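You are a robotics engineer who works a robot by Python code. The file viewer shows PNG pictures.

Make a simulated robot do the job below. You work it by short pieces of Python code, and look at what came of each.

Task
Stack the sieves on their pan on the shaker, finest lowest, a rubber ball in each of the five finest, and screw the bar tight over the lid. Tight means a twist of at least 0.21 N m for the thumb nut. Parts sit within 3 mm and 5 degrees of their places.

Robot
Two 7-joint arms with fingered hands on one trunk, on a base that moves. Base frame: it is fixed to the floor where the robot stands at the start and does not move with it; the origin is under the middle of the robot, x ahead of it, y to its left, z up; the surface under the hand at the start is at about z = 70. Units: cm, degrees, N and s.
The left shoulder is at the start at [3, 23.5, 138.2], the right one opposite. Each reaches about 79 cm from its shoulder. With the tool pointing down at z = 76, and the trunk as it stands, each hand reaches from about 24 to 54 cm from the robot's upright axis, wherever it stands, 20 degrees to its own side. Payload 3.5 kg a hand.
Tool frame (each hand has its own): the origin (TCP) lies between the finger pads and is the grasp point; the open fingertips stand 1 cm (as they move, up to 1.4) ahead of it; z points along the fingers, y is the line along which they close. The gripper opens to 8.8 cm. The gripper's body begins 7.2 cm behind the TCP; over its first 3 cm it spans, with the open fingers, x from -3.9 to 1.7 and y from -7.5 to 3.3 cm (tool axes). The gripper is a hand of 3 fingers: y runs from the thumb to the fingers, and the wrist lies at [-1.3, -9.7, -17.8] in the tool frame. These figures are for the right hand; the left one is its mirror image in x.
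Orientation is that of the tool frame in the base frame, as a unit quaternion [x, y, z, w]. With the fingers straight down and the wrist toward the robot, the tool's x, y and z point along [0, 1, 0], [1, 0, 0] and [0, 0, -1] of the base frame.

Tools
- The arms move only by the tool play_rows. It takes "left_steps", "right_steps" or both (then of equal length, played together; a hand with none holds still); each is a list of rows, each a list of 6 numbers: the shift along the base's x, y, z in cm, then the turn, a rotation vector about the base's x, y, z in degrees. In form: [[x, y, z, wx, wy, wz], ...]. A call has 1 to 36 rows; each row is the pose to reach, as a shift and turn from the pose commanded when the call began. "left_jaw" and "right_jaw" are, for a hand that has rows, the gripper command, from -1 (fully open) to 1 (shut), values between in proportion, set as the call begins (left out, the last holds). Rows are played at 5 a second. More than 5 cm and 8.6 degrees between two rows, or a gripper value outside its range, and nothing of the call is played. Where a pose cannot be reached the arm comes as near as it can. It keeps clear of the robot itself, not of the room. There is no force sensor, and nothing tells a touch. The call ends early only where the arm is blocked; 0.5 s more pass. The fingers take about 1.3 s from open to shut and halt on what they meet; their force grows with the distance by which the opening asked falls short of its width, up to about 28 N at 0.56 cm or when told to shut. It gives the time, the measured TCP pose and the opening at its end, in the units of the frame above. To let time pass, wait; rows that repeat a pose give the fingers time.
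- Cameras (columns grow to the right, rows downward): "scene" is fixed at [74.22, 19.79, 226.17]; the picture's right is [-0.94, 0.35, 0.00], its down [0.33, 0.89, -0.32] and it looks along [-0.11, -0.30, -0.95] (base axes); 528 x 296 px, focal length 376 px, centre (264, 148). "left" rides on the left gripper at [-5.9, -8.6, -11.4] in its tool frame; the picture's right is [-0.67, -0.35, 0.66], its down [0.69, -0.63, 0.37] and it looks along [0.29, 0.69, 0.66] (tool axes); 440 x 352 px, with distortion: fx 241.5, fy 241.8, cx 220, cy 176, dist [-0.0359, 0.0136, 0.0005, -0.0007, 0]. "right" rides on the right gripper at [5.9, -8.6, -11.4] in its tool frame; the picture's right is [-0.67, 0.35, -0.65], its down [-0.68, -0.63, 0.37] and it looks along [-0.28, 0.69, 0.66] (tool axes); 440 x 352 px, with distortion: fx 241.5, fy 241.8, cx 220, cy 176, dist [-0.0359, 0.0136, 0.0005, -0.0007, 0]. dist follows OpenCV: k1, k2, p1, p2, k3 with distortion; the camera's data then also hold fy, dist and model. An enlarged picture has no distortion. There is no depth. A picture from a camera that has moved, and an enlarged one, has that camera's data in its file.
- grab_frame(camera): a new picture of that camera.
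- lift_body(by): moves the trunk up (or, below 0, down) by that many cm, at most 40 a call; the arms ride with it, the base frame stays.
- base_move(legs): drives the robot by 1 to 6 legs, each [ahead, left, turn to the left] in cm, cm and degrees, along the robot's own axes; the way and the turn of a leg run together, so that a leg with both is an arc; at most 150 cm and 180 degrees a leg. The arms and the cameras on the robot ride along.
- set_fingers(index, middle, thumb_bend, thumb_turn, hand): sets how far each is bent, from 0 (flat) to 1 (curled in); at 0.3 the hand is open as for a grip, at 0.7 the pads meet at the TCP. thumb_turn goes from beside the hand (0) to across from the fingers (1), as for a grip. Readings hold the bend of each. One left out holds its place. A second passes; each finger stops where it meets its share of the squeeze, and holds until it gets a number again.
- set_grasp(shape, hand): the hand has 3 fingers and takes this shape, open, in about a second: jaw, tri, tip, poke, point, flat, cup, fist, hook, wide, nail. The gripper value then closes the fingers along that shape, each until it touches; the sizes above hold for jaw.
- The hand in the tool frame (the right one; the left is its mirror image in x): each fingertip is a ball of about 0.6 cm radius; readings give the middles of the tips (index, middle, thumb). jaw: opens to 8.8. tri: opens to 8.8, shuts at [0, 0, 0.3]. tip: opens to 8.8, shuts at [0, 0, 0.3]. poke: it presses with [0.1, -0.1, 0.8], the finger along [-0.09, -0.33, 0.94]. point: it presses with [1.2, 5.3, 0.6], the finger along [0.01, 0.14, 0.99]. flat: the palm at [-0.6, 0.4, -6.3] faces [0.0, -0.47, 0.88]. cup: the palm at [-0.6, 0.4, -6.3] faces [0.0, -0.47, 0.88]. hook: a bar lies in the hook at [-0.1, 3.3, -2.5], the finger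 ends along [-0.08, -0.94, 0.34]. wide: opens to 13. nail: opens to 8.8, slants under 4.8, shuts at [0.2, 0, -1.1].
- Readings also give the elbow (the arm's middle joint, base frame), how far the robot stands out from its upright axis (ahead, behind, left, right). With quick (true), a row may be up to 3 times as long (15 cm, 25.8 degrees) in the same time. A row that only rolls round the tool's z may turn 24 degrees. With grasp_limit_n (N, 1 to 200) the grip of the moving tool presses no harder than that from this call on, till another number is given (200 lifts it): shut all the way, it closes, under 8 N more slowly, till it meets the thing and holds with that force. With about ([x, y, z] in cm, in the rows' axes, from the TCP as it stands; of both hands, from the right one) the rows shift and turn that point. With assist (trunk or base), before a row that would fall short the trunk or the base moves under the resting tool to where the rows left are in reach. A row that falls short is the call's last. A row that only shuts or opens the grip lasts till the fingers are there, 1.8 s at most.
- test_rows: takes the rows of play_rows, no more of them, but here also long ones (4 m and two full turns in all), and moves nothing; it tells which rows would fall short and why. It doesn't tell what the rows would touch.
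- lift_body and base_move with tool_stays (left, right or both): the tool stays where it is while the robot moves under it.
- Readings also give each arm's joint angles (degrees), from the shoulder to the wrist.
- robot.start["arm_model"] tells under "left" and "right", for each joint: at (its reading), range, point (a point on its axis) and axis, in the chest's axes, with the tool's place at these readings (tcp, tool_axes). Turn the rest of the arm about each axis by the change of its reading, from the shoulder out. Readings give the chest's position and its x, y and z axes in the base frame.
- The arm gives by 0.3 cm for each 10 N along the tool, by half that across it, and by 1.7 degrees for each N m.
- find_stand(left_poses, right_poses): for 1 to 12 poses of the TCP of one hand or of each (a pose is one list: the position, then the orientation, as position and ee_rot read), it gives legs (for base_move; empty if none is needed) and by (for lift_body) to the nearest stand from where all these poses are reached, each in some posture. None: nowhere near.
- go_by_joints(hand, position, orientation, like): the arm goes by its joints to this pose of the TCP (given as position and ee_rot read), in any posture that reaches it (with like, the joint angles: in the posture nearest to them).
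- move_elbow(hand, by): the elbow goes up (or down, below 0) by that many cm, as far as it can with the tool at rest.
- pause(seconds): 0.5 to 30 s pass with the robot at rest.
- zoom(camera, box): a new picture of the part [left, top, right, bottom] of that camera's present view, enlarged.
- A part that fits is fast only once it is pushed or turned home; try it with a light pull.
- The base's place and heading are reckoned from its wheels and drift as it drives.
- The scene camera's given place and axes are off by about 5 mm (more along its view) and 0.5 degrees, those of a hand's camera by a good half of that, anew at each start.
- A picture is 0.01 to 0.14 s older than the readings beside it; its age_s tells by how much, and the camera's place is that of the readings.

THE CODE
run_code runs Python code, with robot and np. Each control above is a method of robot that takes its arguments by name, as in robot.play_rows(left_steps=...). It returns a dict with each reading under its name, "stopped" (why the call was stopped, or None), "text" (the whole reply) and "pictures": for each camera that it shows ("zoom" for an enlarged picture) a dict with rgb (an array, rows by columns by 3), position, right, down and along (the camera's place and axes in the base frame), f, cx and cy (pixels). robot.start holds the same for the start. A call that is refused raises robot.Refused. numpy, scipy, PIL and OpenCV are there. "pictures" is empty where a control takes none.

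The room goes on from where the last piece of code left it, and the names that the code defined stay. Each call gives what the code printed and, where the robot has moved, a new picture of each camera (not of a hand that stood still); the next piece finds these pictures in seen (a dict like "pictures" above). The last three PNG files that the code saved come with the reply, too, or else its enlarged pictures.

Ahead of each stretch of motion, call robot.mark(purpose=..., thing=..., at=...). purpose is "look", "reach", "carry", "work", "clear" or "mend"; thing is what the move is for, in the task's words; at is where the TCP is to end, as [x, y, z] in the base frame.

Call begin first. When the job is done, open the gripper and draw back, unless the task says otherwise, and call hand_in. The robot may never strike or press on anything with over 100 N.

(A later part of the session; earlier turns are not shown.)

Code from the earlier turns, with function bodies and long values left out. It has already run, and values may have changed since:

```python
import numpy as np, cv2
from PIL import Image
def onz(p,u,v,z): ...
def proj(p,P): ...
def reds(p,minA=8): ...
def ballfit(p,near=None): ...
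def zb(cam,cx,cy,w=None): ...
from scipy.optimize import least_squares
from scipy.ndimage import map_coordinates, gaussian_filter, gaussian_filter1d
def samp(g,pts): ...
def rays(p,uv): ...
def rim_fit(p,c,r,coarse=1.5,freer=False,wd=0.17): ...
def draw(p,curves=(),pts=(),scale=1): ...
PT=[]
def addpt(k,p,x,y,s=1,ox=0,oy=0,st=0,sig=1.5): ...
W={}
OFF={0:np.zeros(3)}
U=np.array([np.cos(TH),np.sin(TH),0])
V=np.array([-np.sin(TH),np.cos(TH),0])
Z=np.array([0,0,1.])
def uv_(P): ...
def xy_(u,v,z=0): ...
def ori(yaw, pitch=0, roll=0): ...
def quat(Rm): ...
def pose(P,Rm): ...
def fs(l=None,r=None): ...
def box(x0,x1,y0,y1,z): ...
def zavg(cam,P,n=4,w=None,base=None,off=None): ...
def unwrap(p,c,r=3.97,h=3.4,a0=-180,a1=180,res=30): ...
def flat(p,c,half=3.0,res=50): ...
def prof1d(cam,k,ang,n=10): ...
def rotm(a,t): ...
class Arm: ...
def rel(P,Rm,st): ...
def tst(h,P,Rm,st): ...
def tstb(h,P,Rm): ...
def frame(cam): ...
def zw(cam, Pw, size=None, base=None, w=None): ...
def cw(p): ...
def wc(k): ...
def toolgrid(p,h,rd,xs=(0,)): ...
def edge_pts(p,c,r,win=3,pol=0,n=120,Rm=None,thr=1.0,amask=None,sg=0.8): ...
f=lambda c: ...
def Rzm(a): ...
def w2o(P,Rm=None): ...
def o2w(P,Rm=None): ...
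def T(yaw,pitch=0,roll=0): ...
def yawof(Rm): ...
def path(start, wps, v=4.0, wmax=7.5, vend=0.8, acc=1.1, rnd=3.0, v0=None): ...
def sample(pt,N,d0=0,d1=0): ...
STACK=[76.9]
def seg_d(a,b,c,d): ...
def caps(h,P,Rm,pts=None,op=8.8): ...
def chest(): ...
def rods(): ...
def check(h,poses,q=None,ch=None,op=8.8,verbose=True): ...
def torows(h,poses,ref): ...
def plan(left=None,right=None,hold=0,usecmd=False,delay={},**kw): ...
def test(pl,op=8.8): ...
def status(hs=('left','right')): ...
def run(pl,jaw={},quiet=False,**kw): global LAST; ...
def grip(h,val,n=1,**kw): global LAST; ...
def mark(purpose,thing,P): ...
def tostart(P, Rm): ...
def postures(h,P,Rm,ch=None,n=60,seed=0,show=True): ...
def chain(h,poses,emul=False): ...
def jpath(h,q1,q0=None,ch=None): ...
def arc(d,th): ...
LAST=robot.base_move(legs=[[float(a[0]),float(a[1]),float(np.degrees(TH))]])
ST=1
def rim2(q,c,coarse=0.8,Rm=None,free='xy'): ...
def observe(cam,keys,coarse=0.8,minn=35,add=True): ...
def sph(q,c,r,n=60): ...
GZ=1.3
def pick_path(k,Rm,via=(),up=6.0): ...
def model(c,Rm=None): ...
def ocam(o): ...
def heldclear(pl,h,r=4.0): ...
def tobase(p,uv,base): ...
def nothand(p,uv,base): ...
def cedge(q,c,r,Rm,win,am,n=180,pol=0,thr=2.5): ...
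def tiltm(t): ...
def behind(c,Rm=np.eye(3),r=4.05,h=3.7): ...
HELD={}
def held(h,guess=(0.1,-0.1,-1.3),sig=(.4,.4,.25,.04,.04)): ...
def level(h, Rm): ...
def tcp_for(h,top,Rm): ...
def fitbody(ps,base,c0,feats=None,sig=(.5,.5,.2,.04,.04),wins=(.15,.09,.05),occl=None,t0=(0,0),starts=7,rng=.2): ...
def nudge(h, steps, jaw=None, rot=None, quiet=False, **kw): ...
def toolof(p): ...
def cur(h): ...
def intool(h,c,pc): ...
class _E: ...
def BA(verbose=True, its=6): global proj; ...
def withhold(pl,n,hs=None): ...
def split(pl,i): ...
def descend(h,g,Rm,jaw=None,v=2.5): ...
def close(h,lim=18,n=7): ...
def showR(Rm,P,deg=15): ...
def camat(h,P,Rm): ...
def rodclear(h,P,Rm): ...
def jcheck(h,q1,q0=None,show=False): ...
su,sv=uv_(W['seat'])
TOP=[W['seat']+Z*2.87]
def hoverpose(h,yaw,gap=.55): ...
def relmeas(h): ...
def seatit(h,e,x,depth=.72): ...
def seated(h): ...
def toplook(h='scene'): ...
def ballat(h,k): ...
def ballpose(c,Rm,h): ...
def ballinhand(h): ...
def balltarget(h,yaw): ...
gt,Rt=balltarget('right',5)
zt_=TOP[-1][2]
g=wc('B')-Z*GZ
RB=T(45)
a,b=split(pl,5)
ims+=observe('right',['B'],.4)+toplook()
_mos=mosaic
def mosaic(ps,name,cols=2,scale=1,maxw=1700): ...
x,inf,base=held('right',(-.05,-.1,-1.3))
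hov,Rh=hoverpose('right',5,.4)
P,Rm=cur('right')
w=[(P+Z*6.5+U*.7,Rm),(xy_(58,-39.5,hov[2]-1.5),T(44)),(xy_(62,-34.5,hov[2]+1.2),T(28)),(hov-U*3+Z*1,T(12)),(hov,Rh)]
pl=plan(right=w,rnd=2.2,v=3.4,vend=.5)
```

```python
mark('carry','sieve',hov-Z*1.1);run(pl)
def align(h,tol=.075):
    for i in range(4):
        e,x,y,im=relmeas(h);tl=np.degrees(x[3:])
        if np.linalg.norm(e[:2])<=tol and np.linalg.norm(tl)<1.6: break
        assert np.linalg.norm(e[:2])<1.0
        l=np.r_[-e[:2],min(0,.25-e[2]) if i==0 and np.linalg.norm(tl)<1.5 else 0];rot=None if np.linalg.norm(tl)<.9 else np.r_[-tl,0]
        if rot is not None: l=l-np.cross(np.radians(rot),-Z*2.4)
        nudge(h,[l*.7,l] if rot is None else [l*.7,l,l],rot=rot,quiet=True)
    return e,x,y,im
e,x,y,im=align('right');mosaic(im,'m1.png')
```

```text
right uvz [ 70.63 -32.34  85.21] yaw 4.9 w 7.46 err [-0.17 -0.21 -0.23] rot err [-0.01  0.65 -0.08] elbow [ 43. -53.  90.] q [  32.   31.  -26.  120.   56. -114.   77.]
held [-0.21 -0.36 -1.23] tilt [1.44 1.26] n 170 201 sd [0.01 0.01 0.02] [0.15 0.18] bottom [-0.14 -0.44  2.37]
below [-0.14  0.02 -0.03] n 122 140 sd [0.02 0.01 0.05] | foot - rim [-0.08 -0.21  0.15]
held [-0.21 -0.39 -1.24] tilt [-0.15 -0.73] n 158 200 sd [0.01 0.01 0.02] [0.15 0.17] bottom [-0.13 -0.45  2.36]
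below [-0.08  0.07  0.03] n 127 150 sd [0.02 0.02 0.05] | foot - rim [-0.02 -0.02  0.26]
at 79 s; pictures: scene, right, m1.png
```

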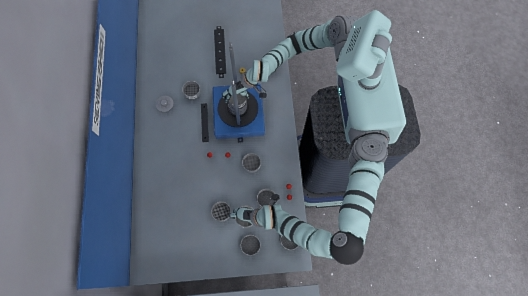

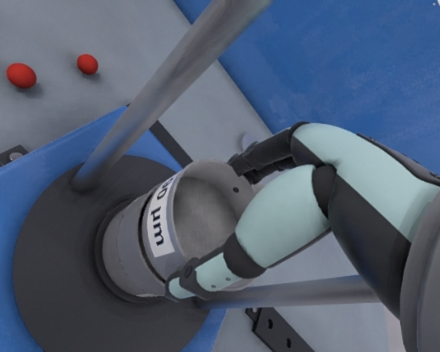

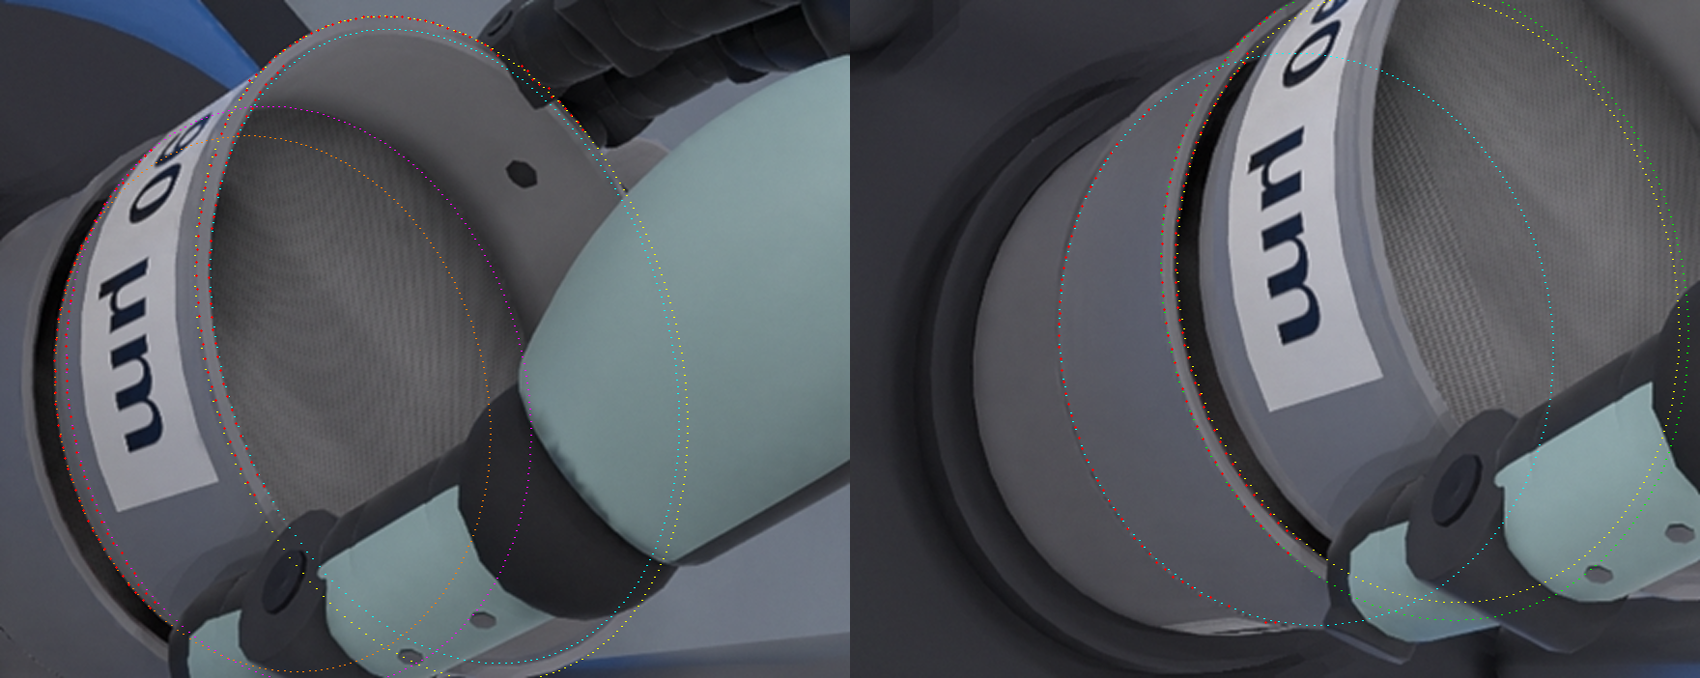

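```python
def lower(h,e,depth=.68):
    l=np.r_[-e[:2],0]*.7;dz=e[2]+depth
    nudge(h,[l-Z*dz*f for f in (.25,.55,.85,1)])
    x2,y,im=seated(h);d=x2[:3]-y[:3]
    good=2.75<d[2]<3.12 and np.linalg.norm(x2[3:])<np.radians(1.9);print('SEATED' if good else 'NOT SEATED');return good,x2,y,im
good,x2,y,im=lower('right',e);mosaic(im,'m1.png')
```

```text
right uvz [ 70.58 -32.01  84.44] yaw 5.0 w 7.48 err [-0.17 -0.17 -0.07] rot err [-0.16  0.44 -0.07] elbow [ 43. -53.  90.] q [  31.   30.  -28.  120.   51. -111.   76.]
held [-0.22 -0.34 -1.22] tilt [-0.33 -0.58] n 159 201 sd [0.01 0.01 0.02] [0.16 0.18] bottom [-0.15 -0.4   2.38]
top - below [ 0.03 -0.02  2.9 ] foot [ 0.07 -0.04 -0.7 ] 79 89 abs [-0.13  0.06  2.93]
SEATED
at 80 s; pictures: scene, right, m1.png
```

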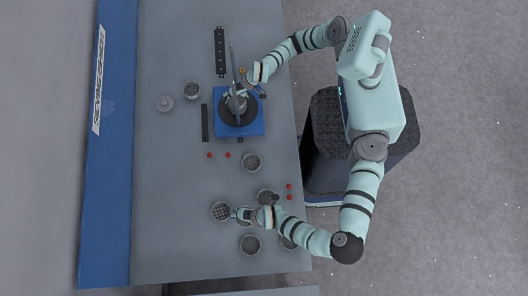

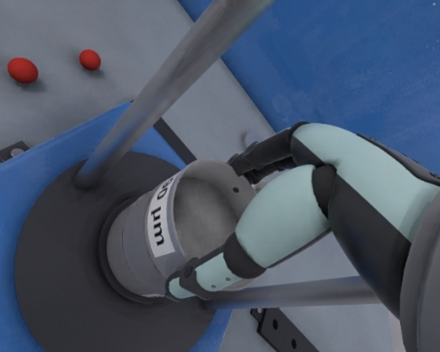

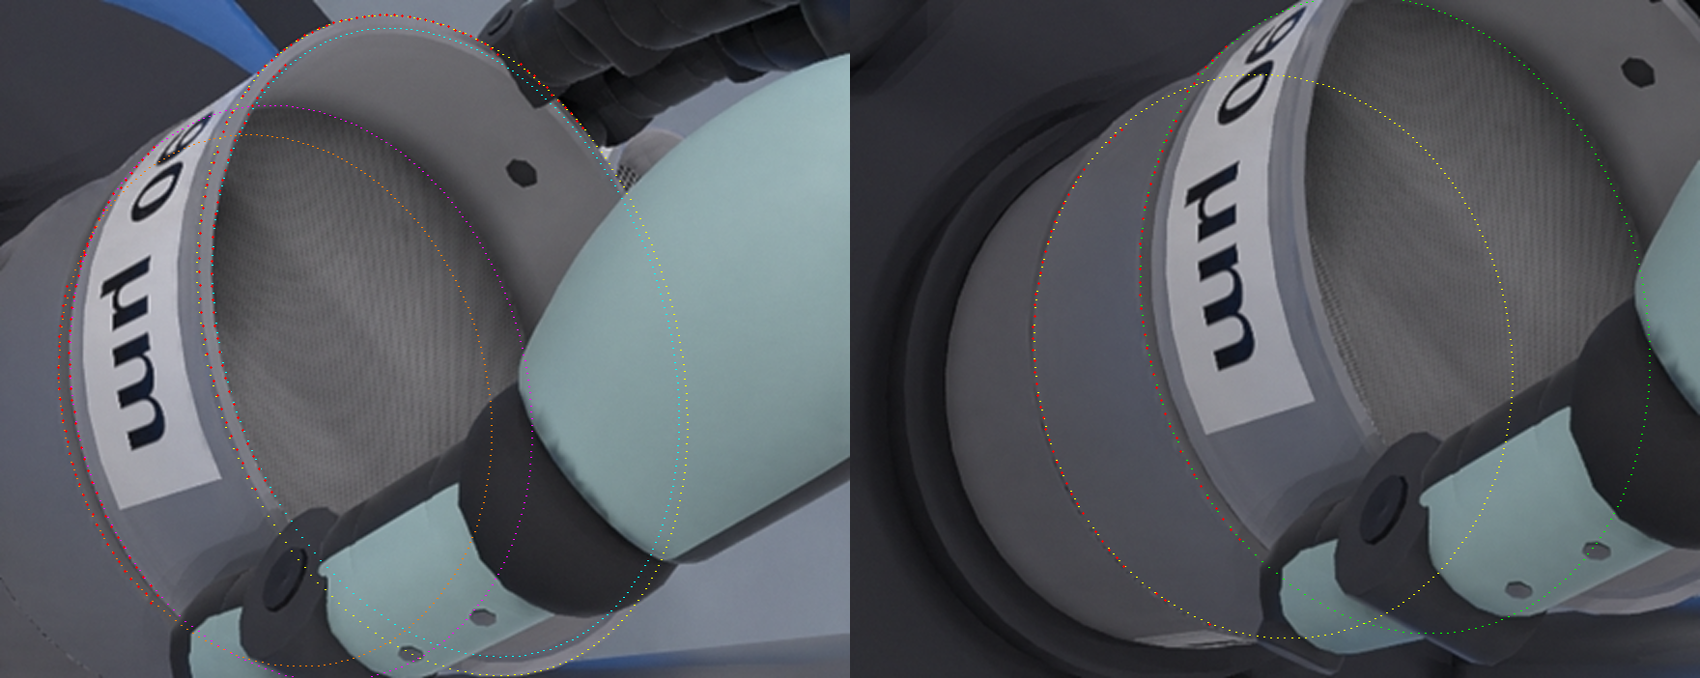

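```python
TOP.append(np.r_[W['seat'][:2]+[-.08,.03],TOP[-1][2]+2.92]);STACK[0]=TOP[-1][2]
Rb=T(58,0,12);gb=ballpose(W['b4'],Rb,'right');P,Rm=cur('right')
w=[(P+Z*4,Rm),(xy_(62.5,sv+.8,P[2]+4.2),T(18)),(xy_(58,-20,86),T(42,0,5)),(gb+Z*8+U*1.5-V*3,T(56,0,11)),(gb+Z*4.5,Rb)]
pl=withhold(plan(right=w,rnd=2.5,v=3.8),3);test(pl)
print(chain('right',w+[(gb,Rb)]))
q,_=check('right',pl[0]['right']+[(gb,Rb)])
```

```text
right ik err 0.02 {'rod': (2.1, 'fing', 'L'), 'low': (7.6, 'palm'), 'stack': (4.4, 'palm')} q [ 37.  -4. -61.  92.  44. -81.  46.] elbow [ 43. -34.  88.]
rows 20 arms apart 12.4 ('cam', 'fing')
['every row is in reach']
['every row is in reach']
right ik err 0.02 {'rod': (2.1, 'fing', 'L'), 'low': (3.1, 'palm'), 'stack': (4.4, 'palm')} q [ 36.  -4. -63.  85.  40. -70.  41.] elbow [ 42. -35.  87.]
at 80 s; pictures: scene
```

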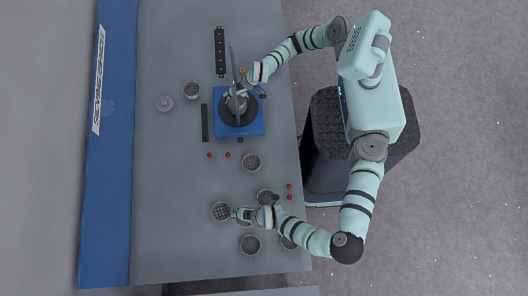

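```python
w=[(P+Z*4,Rm),(xy_(61.5,sv,P[2]+4.2),T(14)),(xy_(57,-21,85.5),T(42,0,5)),(gb+Z*8+U*1.5-V*3,T(56,0,11)),(gb+Z*4.5,Rb)]
pl=withhold(plan(right=w,rnd=2.5,v=3.8),3);assert test(pl)
a,b=split(pl,8);mark('clear','sieve',w[1][0]);run(a,jaw={'right':-1},quiet=True)
mark('reach','rubber ball',gb);run(b,jaw={'right':0.0});print(LAST['right_fingertips'])
cb=ballat('right','b4');ims=toplook();mosaic(ims,'m1.png')
```

```text
right ik err 0.02 {'rod': (3.2, 'palm', 'R'), 'low': (7.3, 'upper'), 'stack': (4.4, 'palm')} q [ 37.  -5. -60.  92.  44. -81.  45.] elbow [ 43. -34.  88.]
rows 20 arms apart 12.5 ('cam', 'fing')
['every row is in reach']
right uvz [51.57  3.76 76.41] yaw 58.1 w 4.35 err [0.11 0.03 0.05] rot err [0.11 0.08 0.11] elbow [ 46. -35.  89.] q [ 44.  -1. -66.  93.  47. -77.  53.]
[[0.47, 2.81, 0.28], [-0.89, 2.77, 0.27], [-0.04, -2.8, 0.2]]
b4 [ 0.18 -0.15] inl 0.67
top [-0.01 -0.08  0.  ] 85.64606676634718 tilt [-0.44  0.08] 224 224
at 86 s; pictures: scene, right, m1.png
```

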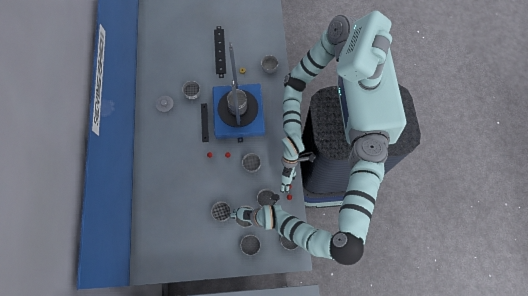

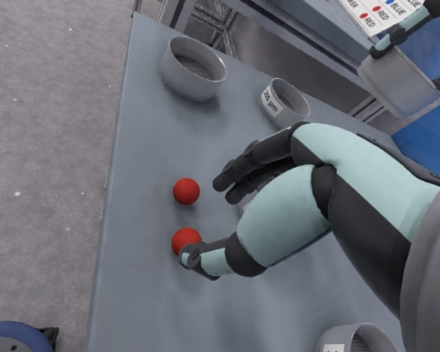

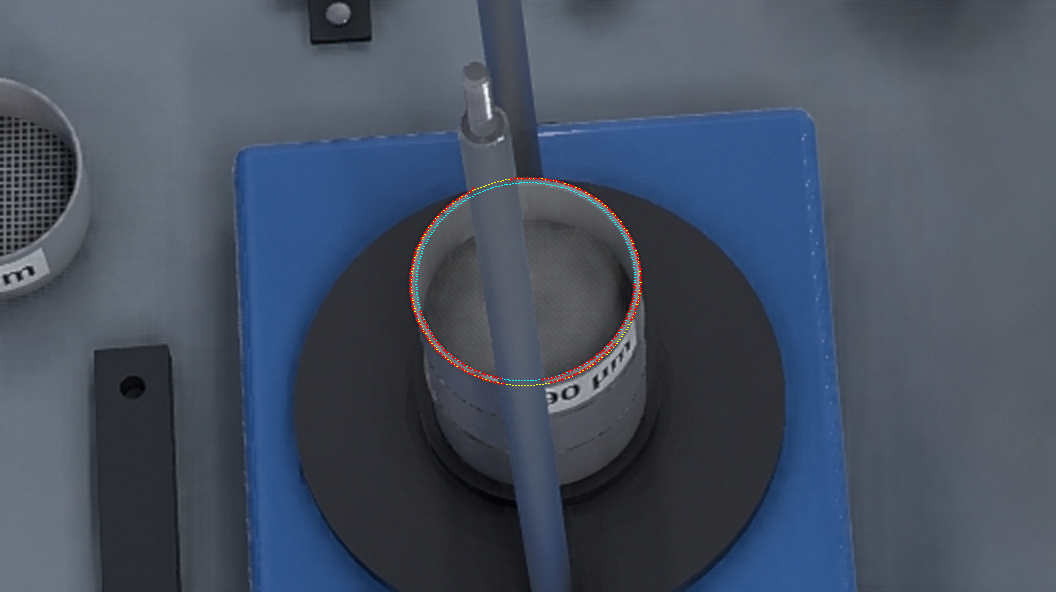

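```python
descend('right',ballpose(.7*cb+.3*W['b4'],Rb,'right'),Rb)
close('right',8,7);assert 1.2<LAST['right_width']<2.6
def balltarget(h,yaw):
    Rm=T(yaw);c=TOP[-1]-Z*(2.75-1.2-.15);return ballpose(c,Rm,h),Rm
gt,Rt=balltarget('right',5);P,Rm=cur('right');zt_=TOP[-1][2]
w=[(P+Z*6,Rm),(xy_(57.5,-21,zt_+1.5),T(42,0,4)),(xy_(62.5,sv,zt_+3.2),T(14)),(gt+Z*4.6,Rt),(gt,Rt)]
pl=plan(right=w,rnd=2,v=3.6,vend=.6);assert test(pl,op=2.5)
mark('carry','rubber ball',gt);run(pl);ballinhand('right')
```

```text
right width 1.7 [[0.51, 1.23, 0.27], [-1.0, 1.53, 0.27], [0.0, -1.62, 0.2]] None
right ik err 0.02 {'rod': (2.9, 'palm', 'R'), 'low': (4.5, 'palm'), 'stack': (4.4, 'palm')} q [  37.   41.  -36.  120.   57. -106.   84.] elbow [ 45. -57.  94.]
rows 19 arms apart 12.3 ('cam', 'fing')
['every row is in reach']
right uvz [ 70.31 -32.51  84.51] yaw 4.8 w 1.66 err [-0.05 -0.35  0.04] rot err [-0.52  0.22 -0.21] elbow [ 45. -58.  95.] q [  38.   42.  -37.  121.   58. -106.   86.]
at 94 s; pictures: scene, right, m1.png
```

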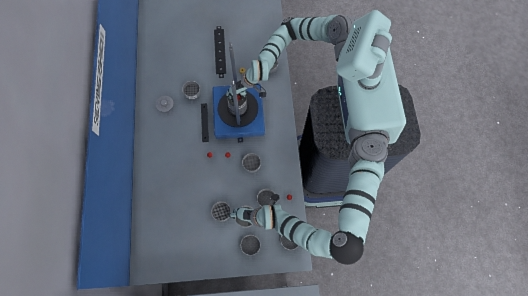

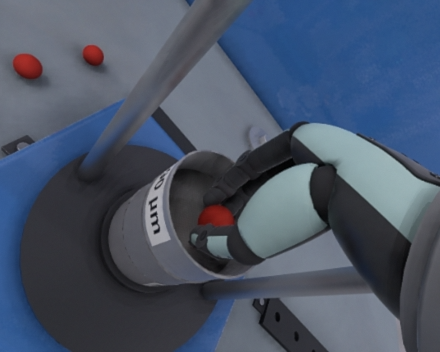

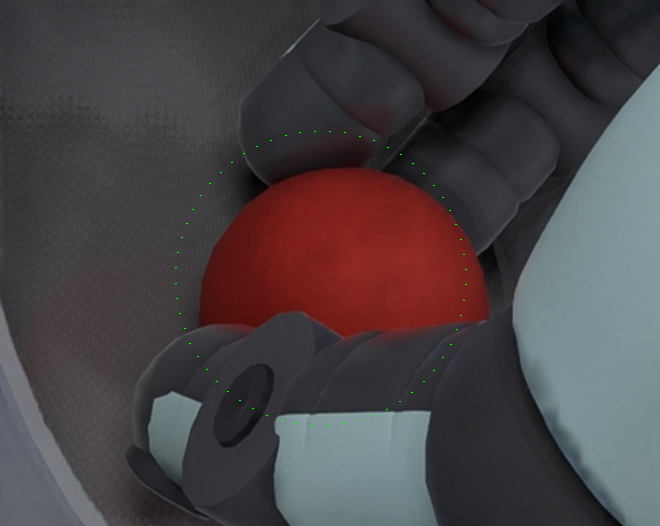

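```python
def dropball(h):
    mark('clear','rubber ball',cur(h)[0]+Z*4.5)
    nudge(h,[-Z*.05,-Z*.1,-Z*.1,-Z*.1],jaw=.3,quiet=True);print(LAST[h+'_width'])
dropball('right')
P,Rm=cur('right');gA=wc('A')-Z*GZ;RA=T(20)
wr=[(P+Z*4.3,Rm),(xy_(62,sv-2,P[2]+4.3),T(20)),(xy_(58.5,-45,86),T(30)),(gA+Z*7,RA),(gA+Z*4.5,RA)]
plr=plan(right=wr,rnd=2.2,v=3.4);a,b=split(plr,5);assert test(plr);run(a,quiet=True)
x,inf,base=held('left',HELD['left'][0])
hov,Rh=hoverpose('left',-10,.45);zc=hov[2]+1.2
wl=[(xy_(61,-10,zc),T(-14)),(xy_(60,sv+3,zc),T(-12)),(hov-U*3+Z*1,Rh),(hov,Rh)]
pl=plan(right=dict(w=wr[1:],v0=1.5,v=3.6),left=dict(w=wl,vend=.5,v=4),rnd=2.5,delay={'right':(0,8)});ok=test(pl);heldclear(pl,'left');assert ok
mark('carry','sieve',hov-Z*1.1);run(pl,jaw={'right':-1})
e,x,y,im=align('left');mosaic(im,'m1.png')
```

```text
3.02
right ik err 0.0 {'rod': (2.6, 'palm', 'R'), 'low': (8.9, 'palm'), 'stack': (6.0, 'palm')} q [-26.  63.   5. 125.  67. -48.  15.] elbow [ 19. -67. 102.]
rows 14 arms apart 35.5 ('cam', 'cam')
['every row is in reach']
held [-0.09 -0.09 -1.14] tilt [-0.63  1.29] n 161 168 sd [0.01 0.01 0.02] [0.19 0.11] bottom [-0.18 -0.13  2.46]
left ik err 0.02 {'rod': (2.5, 'fing', 'L'), 'low': (17.9, 'palm'), 'stack': (8.5, 'palm')} q [106.   9. -95.  81.  81. -82. 120.] elbow [ 59.  -3. 117.]
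right ik err 0.0 {'rod': (3.2, 'fing', 'R'), 'low': (8.9, 'palm'), 'stack': (9.2, 'palm')} q [-25.  62.   5. 125.  68. -50.  14.] elbow [ 19. -67. 102.]
rows 18 arms apart 18.7 ('cam', 'wrist')
['every row is in reach']
held to rods 2.6
left uvz [ 70.5  -32.16  88.49] yaw -10.4 w 6.96 err [ 0.1  -0.03 -0.07] rot err [ 0.03 -0.1  -0.43] elbow [ 59.  -3. 117.] q [106.   9. -95.  83.  81. -82. 121.]
right uvz [ 54.32 -55.03  77.23] yaw 20.0 w 8.28 err [ 0.17 -0.04 -0.04] rot err [0.49 0.28 0.02] elbow [ 18. -67. 101.] q [-25.  59.   7. 126.  69. -54.  14.]
held [-0.1  -0.05 -1.12] tilt [-0.3   0.34] n 177 196 sd [0.01 0.01 0.02] [0.17 0.11] bottom [-0.22 -0.1   2.47]
below [ 0.03 -0.04  0.01] n 149 164 sd [0.02 0.01 0.05] | foot - rim [ 0.09 -0.03  0.35]
held [-0.1  -0.04 -1.13] tilt [-0.1   0.58] n 160 191 sd [0.01 0.01 0.02] [0.17 0.1 ] bottom [-0.22 -0.11  2.47]
below [ 0.11 -0.07  0.05] n 140 158 sd [0.02 0.01 0.05] | foot - rim [-0.05  0.04  0.32]
at 103 s; pictures: scene, right, left, m1.png
```

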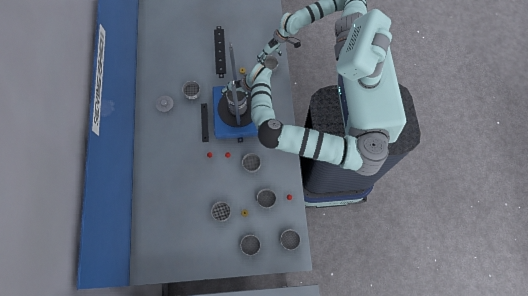

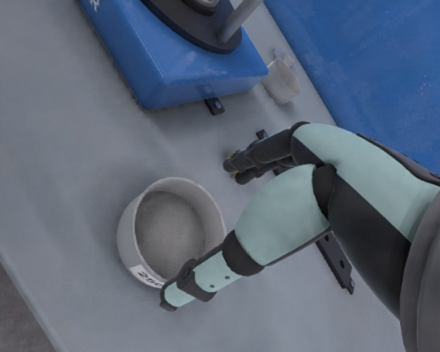

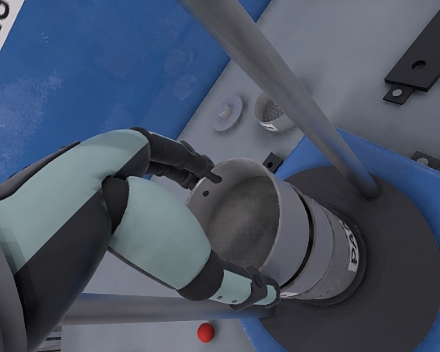

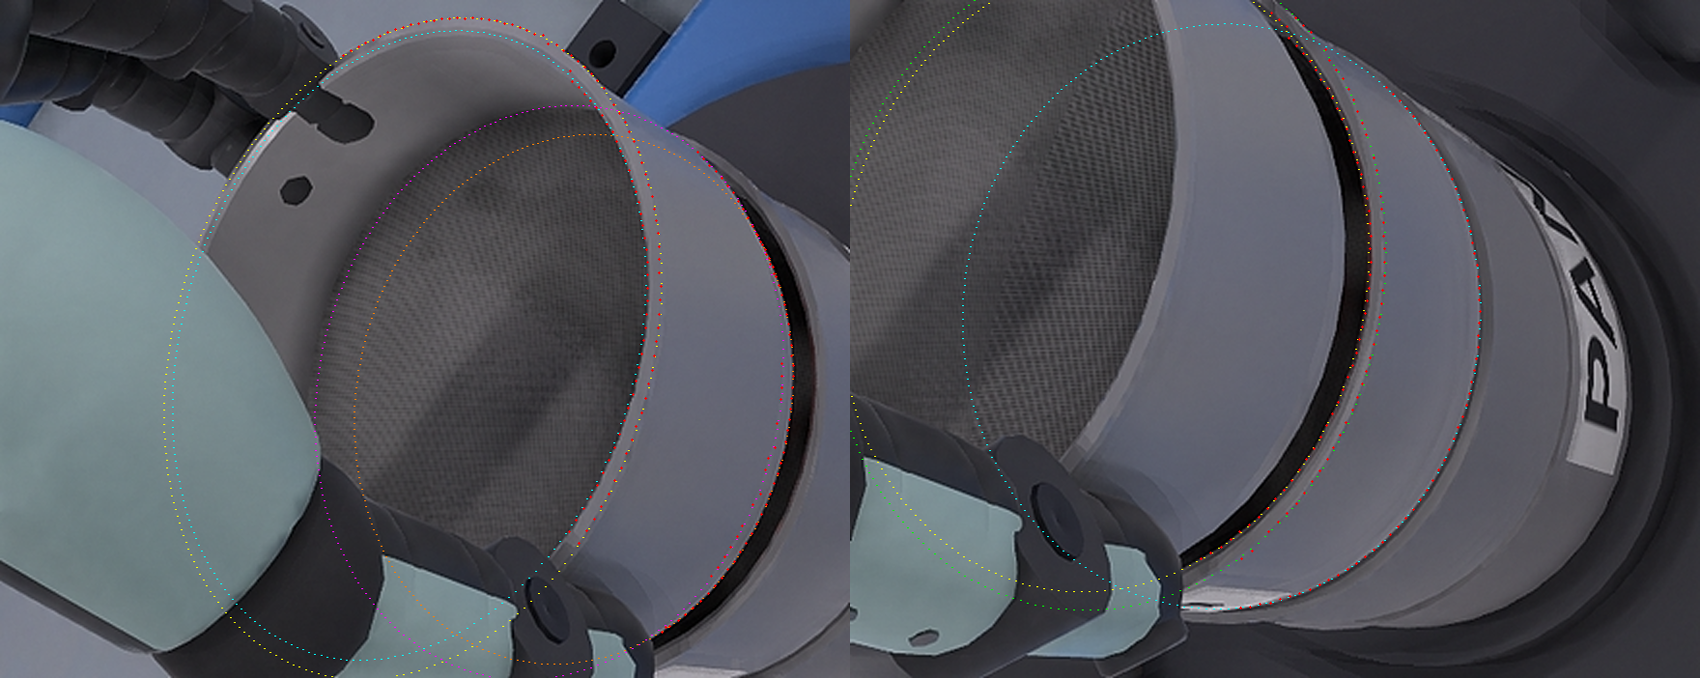

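```python
p=zb('scene',235,130,180);print(np.round(reds(p,20)))
pz=zavg('left',TOP[-1]-U*2.5-V*2,6,w=80,off=OFF[ST])
ims=[p['rgb'],np.clip(pz['f32']*3,0,255).astype(np.uint8)]
good,x2,y,im=lower('left',e);mosaic(ims+im[1:],'m1.png',cols=3)
```

```text
[[190. 221. 189.]
 [243. 221. 183.]]
left uvz [ 70.51 -32.36  87.51] yaw -10.4 w 6.96 err [ 0.11 -0.23  0.05] rot err [-0.01 -0.14 -0.38] elbow [ 59.  -3. 116.] q [105.   9. -96.  82.  80. -81. 121.]
held [-0.09 -0.02 -1.08] tilt [-0.49  0.13] n 160 202 sd [0.01 0.01 0.02] [0.18 0.12] bottom [-0.22 -0.06  2.52]
top - below [0.08 0.01 2.89] foot [ 0.07 -0.02 -0.71] 107 108 abs [ 0.12 -0.26  2.94]
SEATED
at 104 s; pictures: scene, left, m1.png
```

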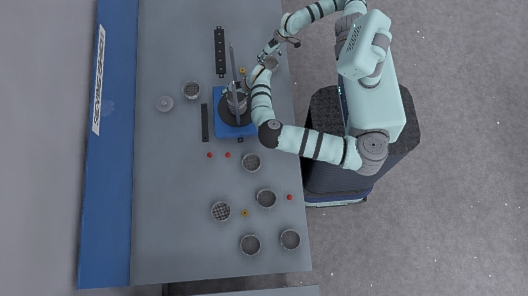

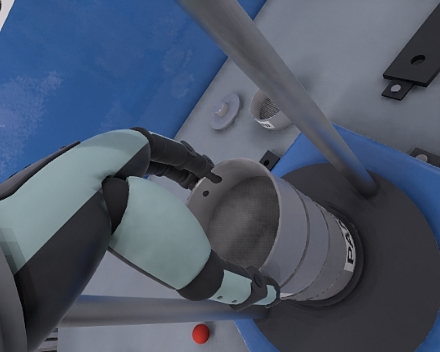

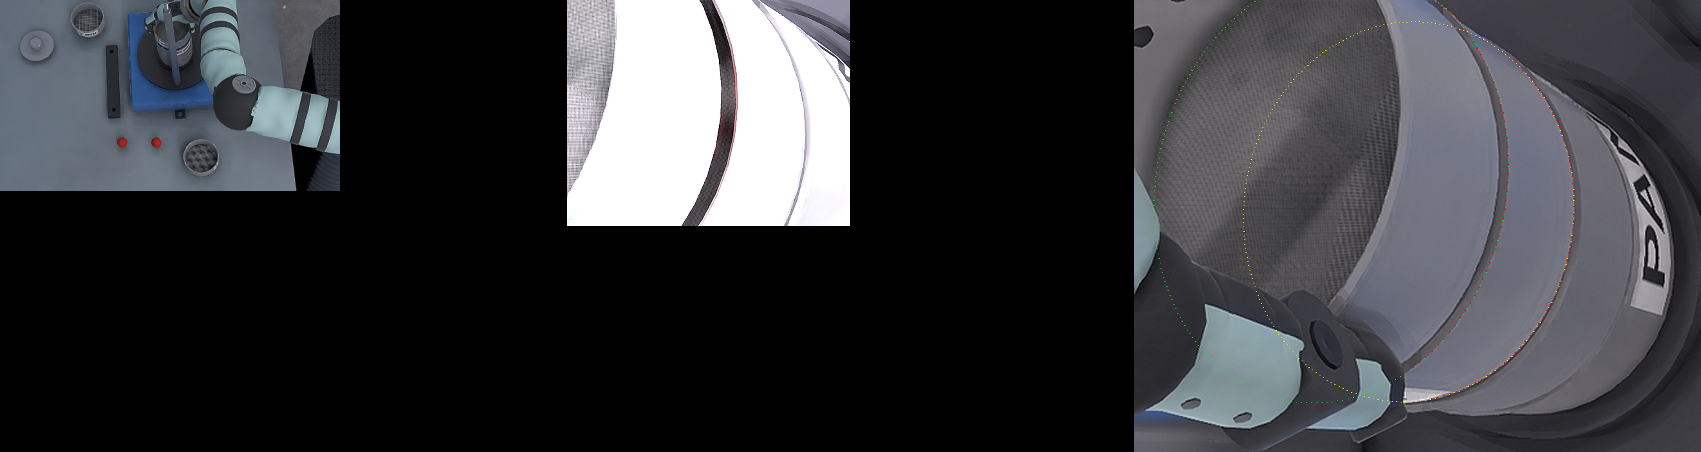

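```python
def newtop(): 
    TOP.append(np.r_[W['seat'][:2]+[-.05,0],TOP[-1][2]+2.91]);STACK[0]=TOP[-1][2]
newtop()
c2,uv,e_=rim2(cw(zw('right',wc('A'),9.5)),wc('A'),.4);print('A',c2-wc('A'),len(uv))
gA=(c2+wc('A'))/2-Z*GZ
Rb=T(-25);gb=ballpose(W['b3'],Rb,'left');P,Rm=cur('left')
w=[(P+Z*4,Rm),(xy_(60.5,sv+1,P[2]+4.2),T(-14)),(xy_(61,-18,P[2]+1),T(-22)),(gb+Z*8-U*2.5,Rb),(gb+Z*4.5,Rb)]
pl=withhold(plan(left=w,rnd=2.5,v=3.8),3);N=len(pl[0]['left'])
pr=path(cur('right'),[(gA,RA)],v=2.5,vend=.7);pl[0]['right']=sample(pr,N,1,N-7);pl[1]['right']=cur('right');assert test(pl)
a,b=split(pl,9);mark('clear','sieve',w[1][0]);run(a,jaw={'left':-1},quiet=True);status(['right'])
mark('reach','rubber ball',gb);run(b,jaw={'left':-.1,'right':1},grasp_limit_n=13);print(LAST['left_fingertips'],LAST['right_fingertips'])
cb=ballat('left','b3');x,inf,base=held('right',(-.05,-.1,-1.3));mosaic(toplook()+inf['ims'],'m1.png')
```

```text
A [0.13 0.06 0.  ] 69
left ik err 0.02 {'rod': (2.0, 'fing', 'L'), 'low': (7.9, 'palm'), 'stack': (4.6, 'palm')} q [  88.   37. -107.   91.   48.  -44.   96.] elbow [ 59.  14. 111.]
right ik err 0.03 {'rod': (15.1, 'fing', 'R'), 'low': (4.4, 'palm'), 'stack': (20.8, 'palm')} q [-22.  54.   1. 119.  64. -49.   8.] elbow [ 18. -65.  98.]
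rows 19 arms apart 18.7 ('cam', 'fing')
['every row is in reach']
right uvz [ 54.04 -55.13  72.95] yaw 20.0 w 8.28 err [-0.19 -0.1   0.18] rot err [-0.12  0.14 -0.04] elbow [ 18. -65.  98.] q [-23.  54.   1. 120.  64. -49.   8.]
left uvz [ 76.04 -12.26  76.45] yaw -24.6 w 4.78 err [-0.16  0.29  0.11] rot err [0.05 0.01 0.44] elbow [ 59.  14. 112.] q [  88.   37. -107.   92.   48.  -45.   97.]
right uvz [ 54.16 -55.05  72.92] yaw 19.9 w 7.81 err [-0.05 -0.05  0.14] rot err [ 0.04  0.07 -0.05] elbow [ 18. -65.  98.] q [-23.  54.   1. 119.  64. -49.   8.]
[[-0.57, 2.99, 0.25], [0.95, 3.01, 0.32], [0.03, -3.15, 0.25]] [[0.48, 4.61, 0.3], [-0.94, 4.27, 0.32], [0.02, -4.45, 0.29]]
b3 [-0.11  0.08] inl 1.0
held [-0.11 -0.26 -1.13] tilt [ 0.31 -0.5 ] n 162 169 sd [0.01 0.01 0.02] [0.15 0.13] bottom [-0.1  -0.22  2.47]
top [ 0.07 -0.1   0.  ] 88.5558213110571 tilt [-0.45 -0.26] 240 240
at 114 s; pictures: scene, right, left, m1.png
```

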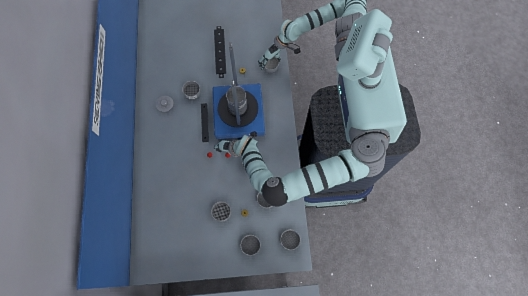

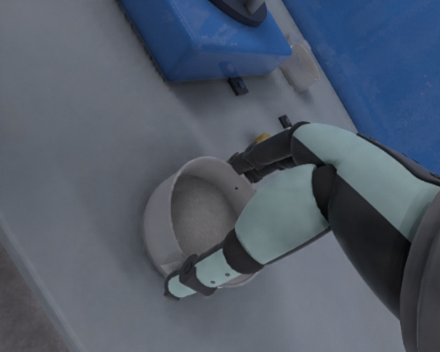

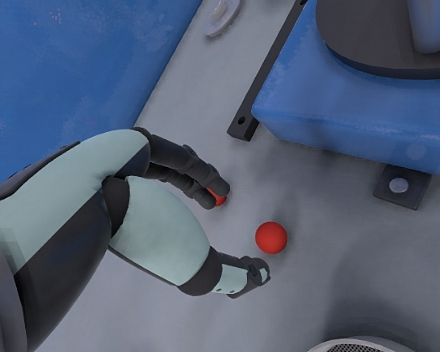

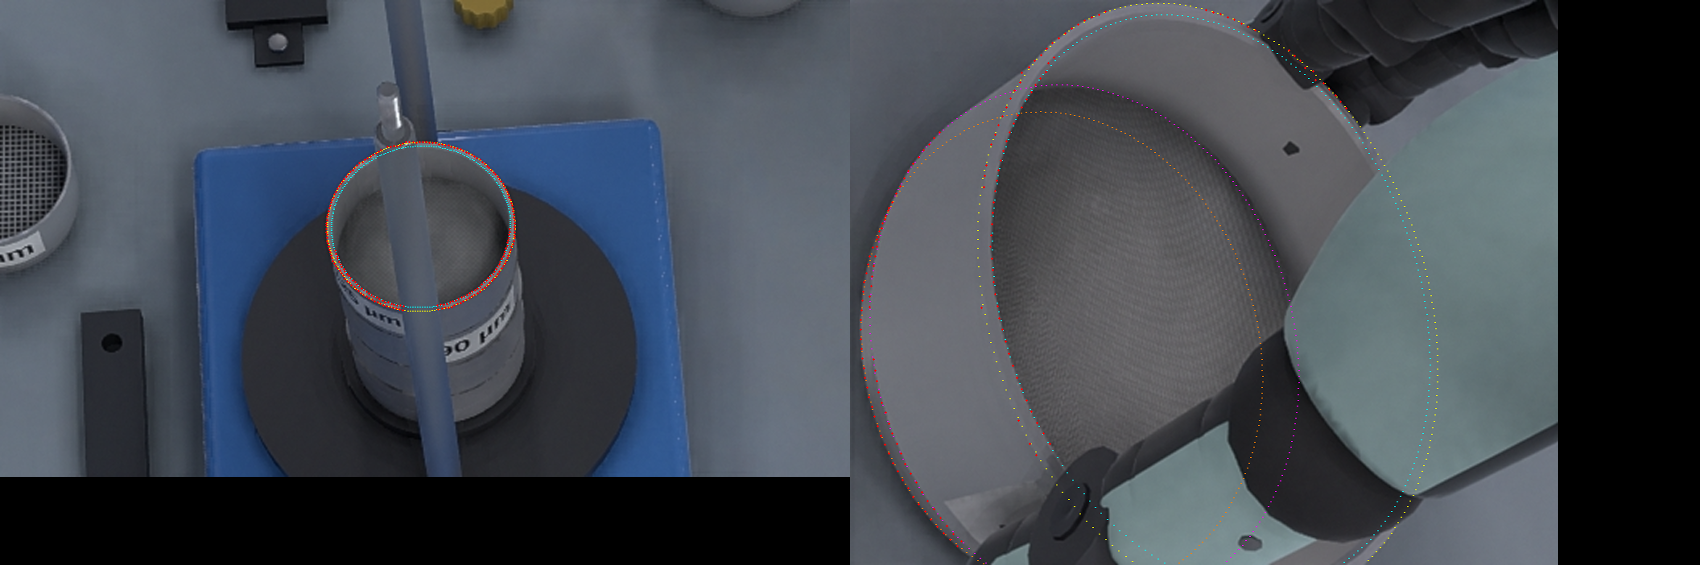

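```python
descend('left',ballpose(.7*cb+.3*W['b3'],Rb,'left'),Rb)
close('left',8,7);assert 1.1<LAST['left_width']<2.6
gt,Rt=balltarget('left',-12);P,Rm=cur('left');zt_=TOP[-1][2]
w=[(P+Z*6-U*1,Rm),(xy_(61,-17,zt_+1),T(-22)),(xy_(61.5,sv+1,zt_+3.2),T(-14)),(gt+Z*4.6,Rt),(gt,Rt)]
pl=plan(left=w,rnd=2.2,v=3.6,vend=.6);assert test(pl,op=2.5)
mark('carry','rubber ball',gt);run(pl);ballinhand('left')
```

```text
left width 1.71 [[-0.49, 1.35, 0.33], [0.94, 1.38, 0.5], [-0.02, -1.68, 0.28]] None
left ik err 0.01 {'rod': (2.7, 'flange', 'L'), 'low': (4.8, 'palm'), 'stack': (4.4, 'palm')} q [104.   9. -95.  81.  78. -79. 118.] elbow [ 59.  -2. 116.]
rows 18 arms apart 21.3 ('cam', 'wrist')
['every row is in reach']
left uvz [ 70.25 -32.6   87.33] yaw -12.2 w 0.03 err [-0.09 -0.21 -0.05] rot err [-0.09 -0.01 -0.17] elbow [ 59.  -3. 116.] q [105.  10. -95.  83.  78. -79. 119.]
at 122 s; pictures: scene, left, m1.png
```

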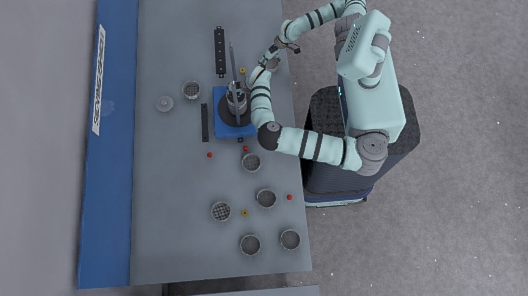

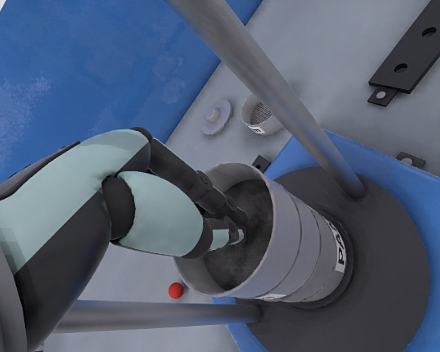

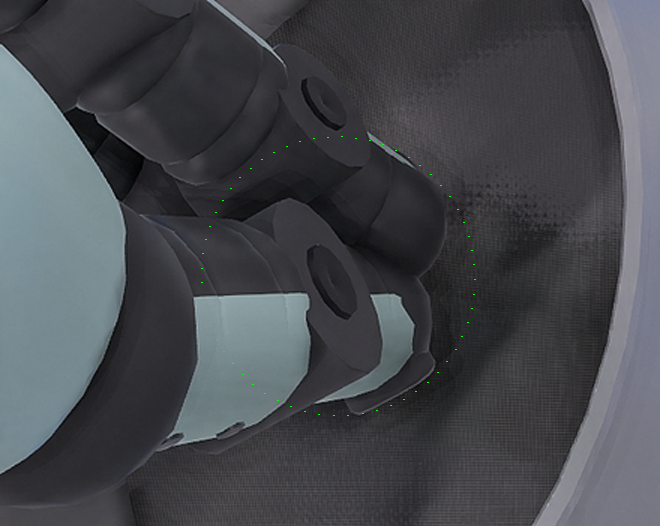

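```python
p=zb('scene',243,152);q=cw(p);rs=reds(p,100);print(rs)
for u,v,a in rs: X=onz(q,u+.5,v+.5,W['b1'][2]);print(X,uv_(X),2*np.sqrt(a/np.pi)/q['f']*((X-q['position'])@q['along']))
import time;time.sleep(1.0)
p2=zb('scene',243,152);print(reds(p2,100))
c2,uv,e_=rim2(q,wc('D'),.5);print('D',c2-wc('D'),len(uv))
Image.fromarray(cv2.resize(p2['rgb'],None,fx=2.5,fy=2.5,interpolation=cv2.INTER_CUBIC)).save('m1.png');print(LAST['left_fingertips'],LAST['left_bend'])
```

```text
[(np.float64(278.12594458438286), np.float64(126.27833753148614), np.int32(794)), (np.float64(64.41514041514041), np.float64(165.5018315018315), np.int32(819))]
[ 62.26 -32.21  71.62] [ 68.53 -14.76] 2.3081660792480725
[ 77.72 -34.68  71.62] [ 84.09 -13.09] 2.32898665973686
[(np.float64(278.1185372005044), np.float64(126.2219419924338), np.int32(793)), (np.float64(64.40975609756097), np.float64(165.48292682926828), np.int32(820))]
D [ 0.01 -0.02  0.  ] 97
[[-0.53, 0.04, 0.28], [0.98, 0.27, 0.25], [0.08, -0.48, 0.31]] [0.7, 0.71, 0.7, 1.0]
at 125 s; pictures: m1.png
```

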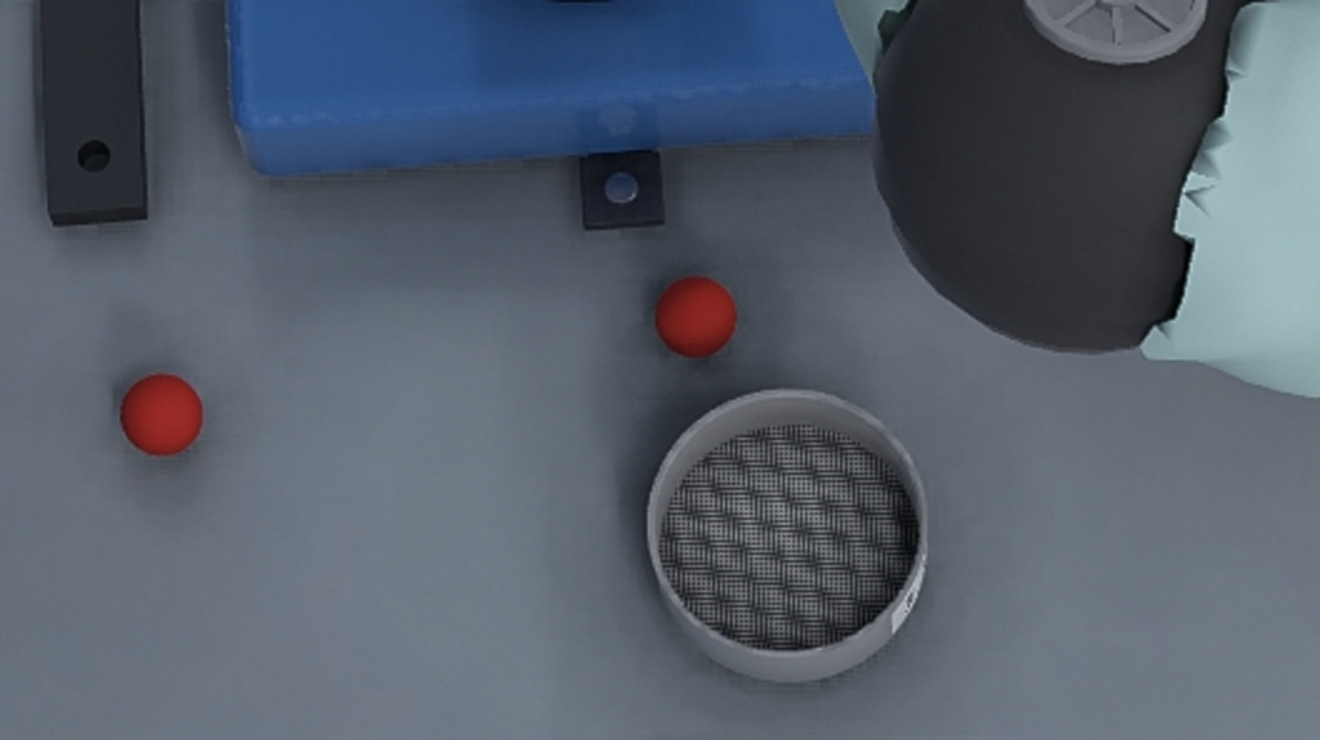

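```python
W['b3']=np.r_[onz(q,278.6,126.75,W['b1'][2])]
PT[:]=[o for o in PT if o['k']!='b3']
def ballpose(c,Rm,h,dz=-.1): return np.array(c)-Rm@[-.15 if h=='right' else .15,-.1,dz]
Rb=T(-15);gb=ballpose(W['b3'],Rb,'left');P,Rm=cur('left')
w=[(P+Z*4.3,Rm),(xy_(61,sv+1,P[2]+4.3),T(-14)),(xy_(61,-18,P[2]-1),T(-16)),(gb+Z*8-U*2,Rb),(gb+Z*4.3,Rb)]
pl=plan(left=w,rnd=2.3,v=3.8);assert test(pl,op=4.8)
mark('mend','rubber ball',gb);a,b=split(pl,4);run(a,quiet=True);run(b,jaw={'left':-.1})
def ball3(h,c,show=True):
    p=zw(h,c,5);q=cw(p)
    cc,a=ballfit(p,proj(q,c)[0]);im=p['rgb'].astype(float)
    red=gaussian_filter((im[...,0]-im[...,1])/(im[...,0]+im[...,1]+8),.7)
    m=(red>0.5*np.median(red[red>.25])).astype(np.uint8)
    n,l=cv2.connectedComponents(m);i=max(range(1,n),key=lambda i:(l==i).sum())
    cs_=max(cv2.findContours((l==i).astype(np.uint8),cv2.RETR_EXTERNAL,cv2.CHAIN_APPROX_NONE)[0],key=len)[:,0]
    cs_=cv2.convexHull(cs_.astype(np.int32))[:,0]+.5
    d=rays(q,cs_);d/=np.linalg.norm(d,axis=1)[:,None]
    f=lambda x:np.linalg.norm(np.cross(x-q['position'],d),axis=1)-1.195
    x0=onz(q,*cc,c[2]);s=least_squares(lambda x:np.r_[f(x),(x[2]-c[2])*.002],x0,loss='cauchy',f_scale=.01)
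    if show: Image.fromarray(draw(q,[sph(q,s.x,1.2)],cs_,scale=1.5)).save('m1.png')
    return s.x,(np.abs(s.fun)<.02).mean()
X,fr=ball3('left',W['b3']);print(X-W['b3'],fr);cb=ballat('left','b3')
```

```text
left ik err 0.03 {'rod': (2.7, 'fing', 'L'), 'low': (7.4, 'palm'), 'stack': (5.9, 'palm')} q [  90.   33. -110.  105.   47.  -68.  127.] elbow [ 60.  12. 111.]
rows 14 arms apart 21.4 ('cam', 'wrist')
['every row is in reach']
left uvz [ 68.7  -14.73  75.83] yaw -14.7 w 4.71 err [0.17 0.16 0.02] rot err [-0.04  0.32  0.26] elbow [ 59.  12. 111.] q [  90.   33. -110.  106.   48.  -68.  127.]
[ 0.1   0.09 -0.25] 1.0
b3 [-0.05  0.07] inl 1.0
at 131 s; pictures: scene, left, m1.png
```

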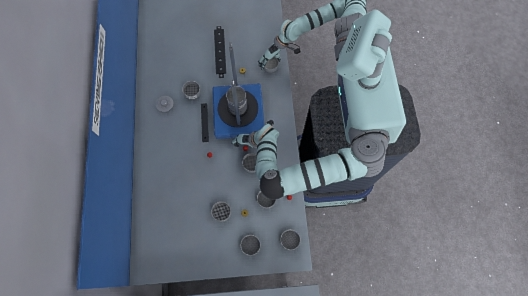

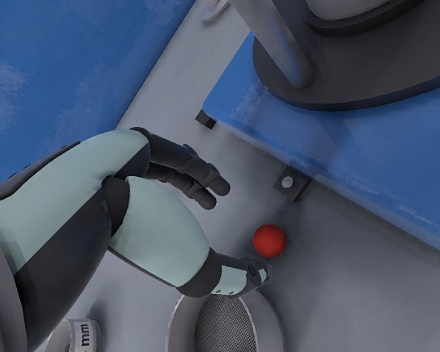

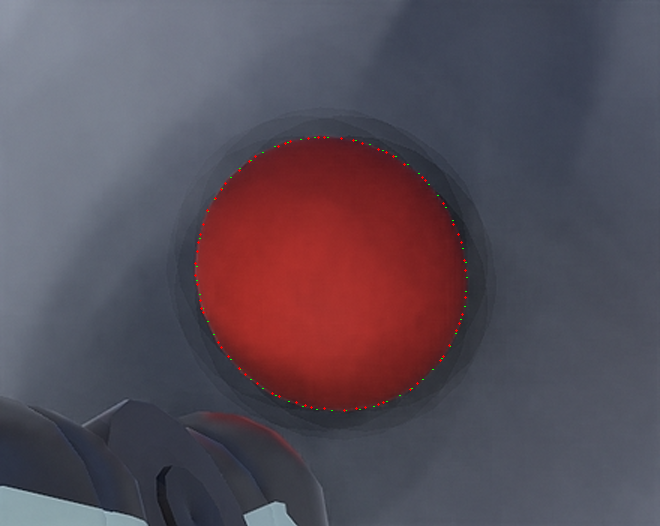

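```python
descend('left',ballpose(cb,Rb,'left'),Rb);status(['left'])
P,Rm=cur('left');X,fr=ball3('left',cb);print('before',(X-P)@Rm,fr)
close('left',8,7)
P,Rm=cur('left');X,fr=ball3('left',cb);print('after',(X-P)@Rm,fr)
```

```text
left uvz [ 68.57 -14.86  71.65] yaw -15.1 w 4.71 err [ 0.05 -0.01  0.13] rot err [ 0.03 -0.19 -0.09] elbow [ 59.  11. 108.] q [  84.   29. -111.   99.   42.  -66.  128.]
before [0.34 0.03 0.18] 1.0
left width 1.83 [[-0.52, 1.38, 0.26], [1.05, 1.44, 0.3], [0.04, -1.8, 0.17]] None
after [ 0.31 -0.23  0.2 ] 0.8958333333333334
at 134 s; pictures: scene, left, m1.png
```

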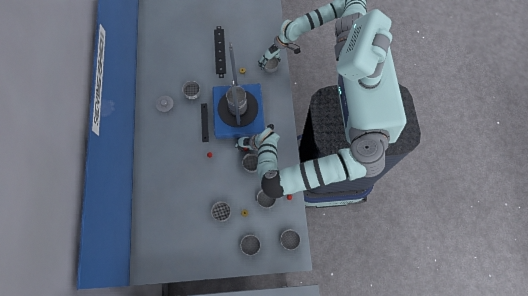

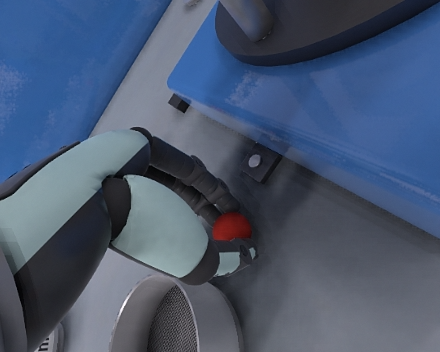

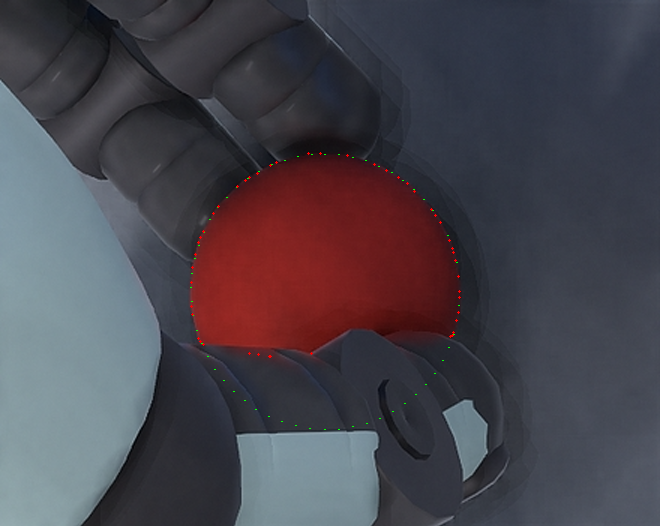

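```python
mark('carry','rubber ball',balltarget('left',-12)[0])
nudge('left',[Z*.5,Z*1.3,Z*2],quiet=True)
for i in range(2):
    P,Rm=cur('left');X,fr=ball3('left',P);print((X-P)@Rm,fr,LAST['left_width'],LAST['left_fingertips'])
```

```text
[ 0.31 -0.23  0.19] 0.8222222222222222 1.83 [[-0.52, 1.38, 0.26], [1.05, 1.44, 0.3], [0.04, -1.8, 0.17]]
[ 0.31 -0.23  0.2 ] 0.8292682926829268 1.83 [[-0.52, 1.38, 0.26], [1.05, 1.44, 0.3], [0.04, -1.8, 0.17]]
at 135 s; pictures: scene, left, m1.png
```

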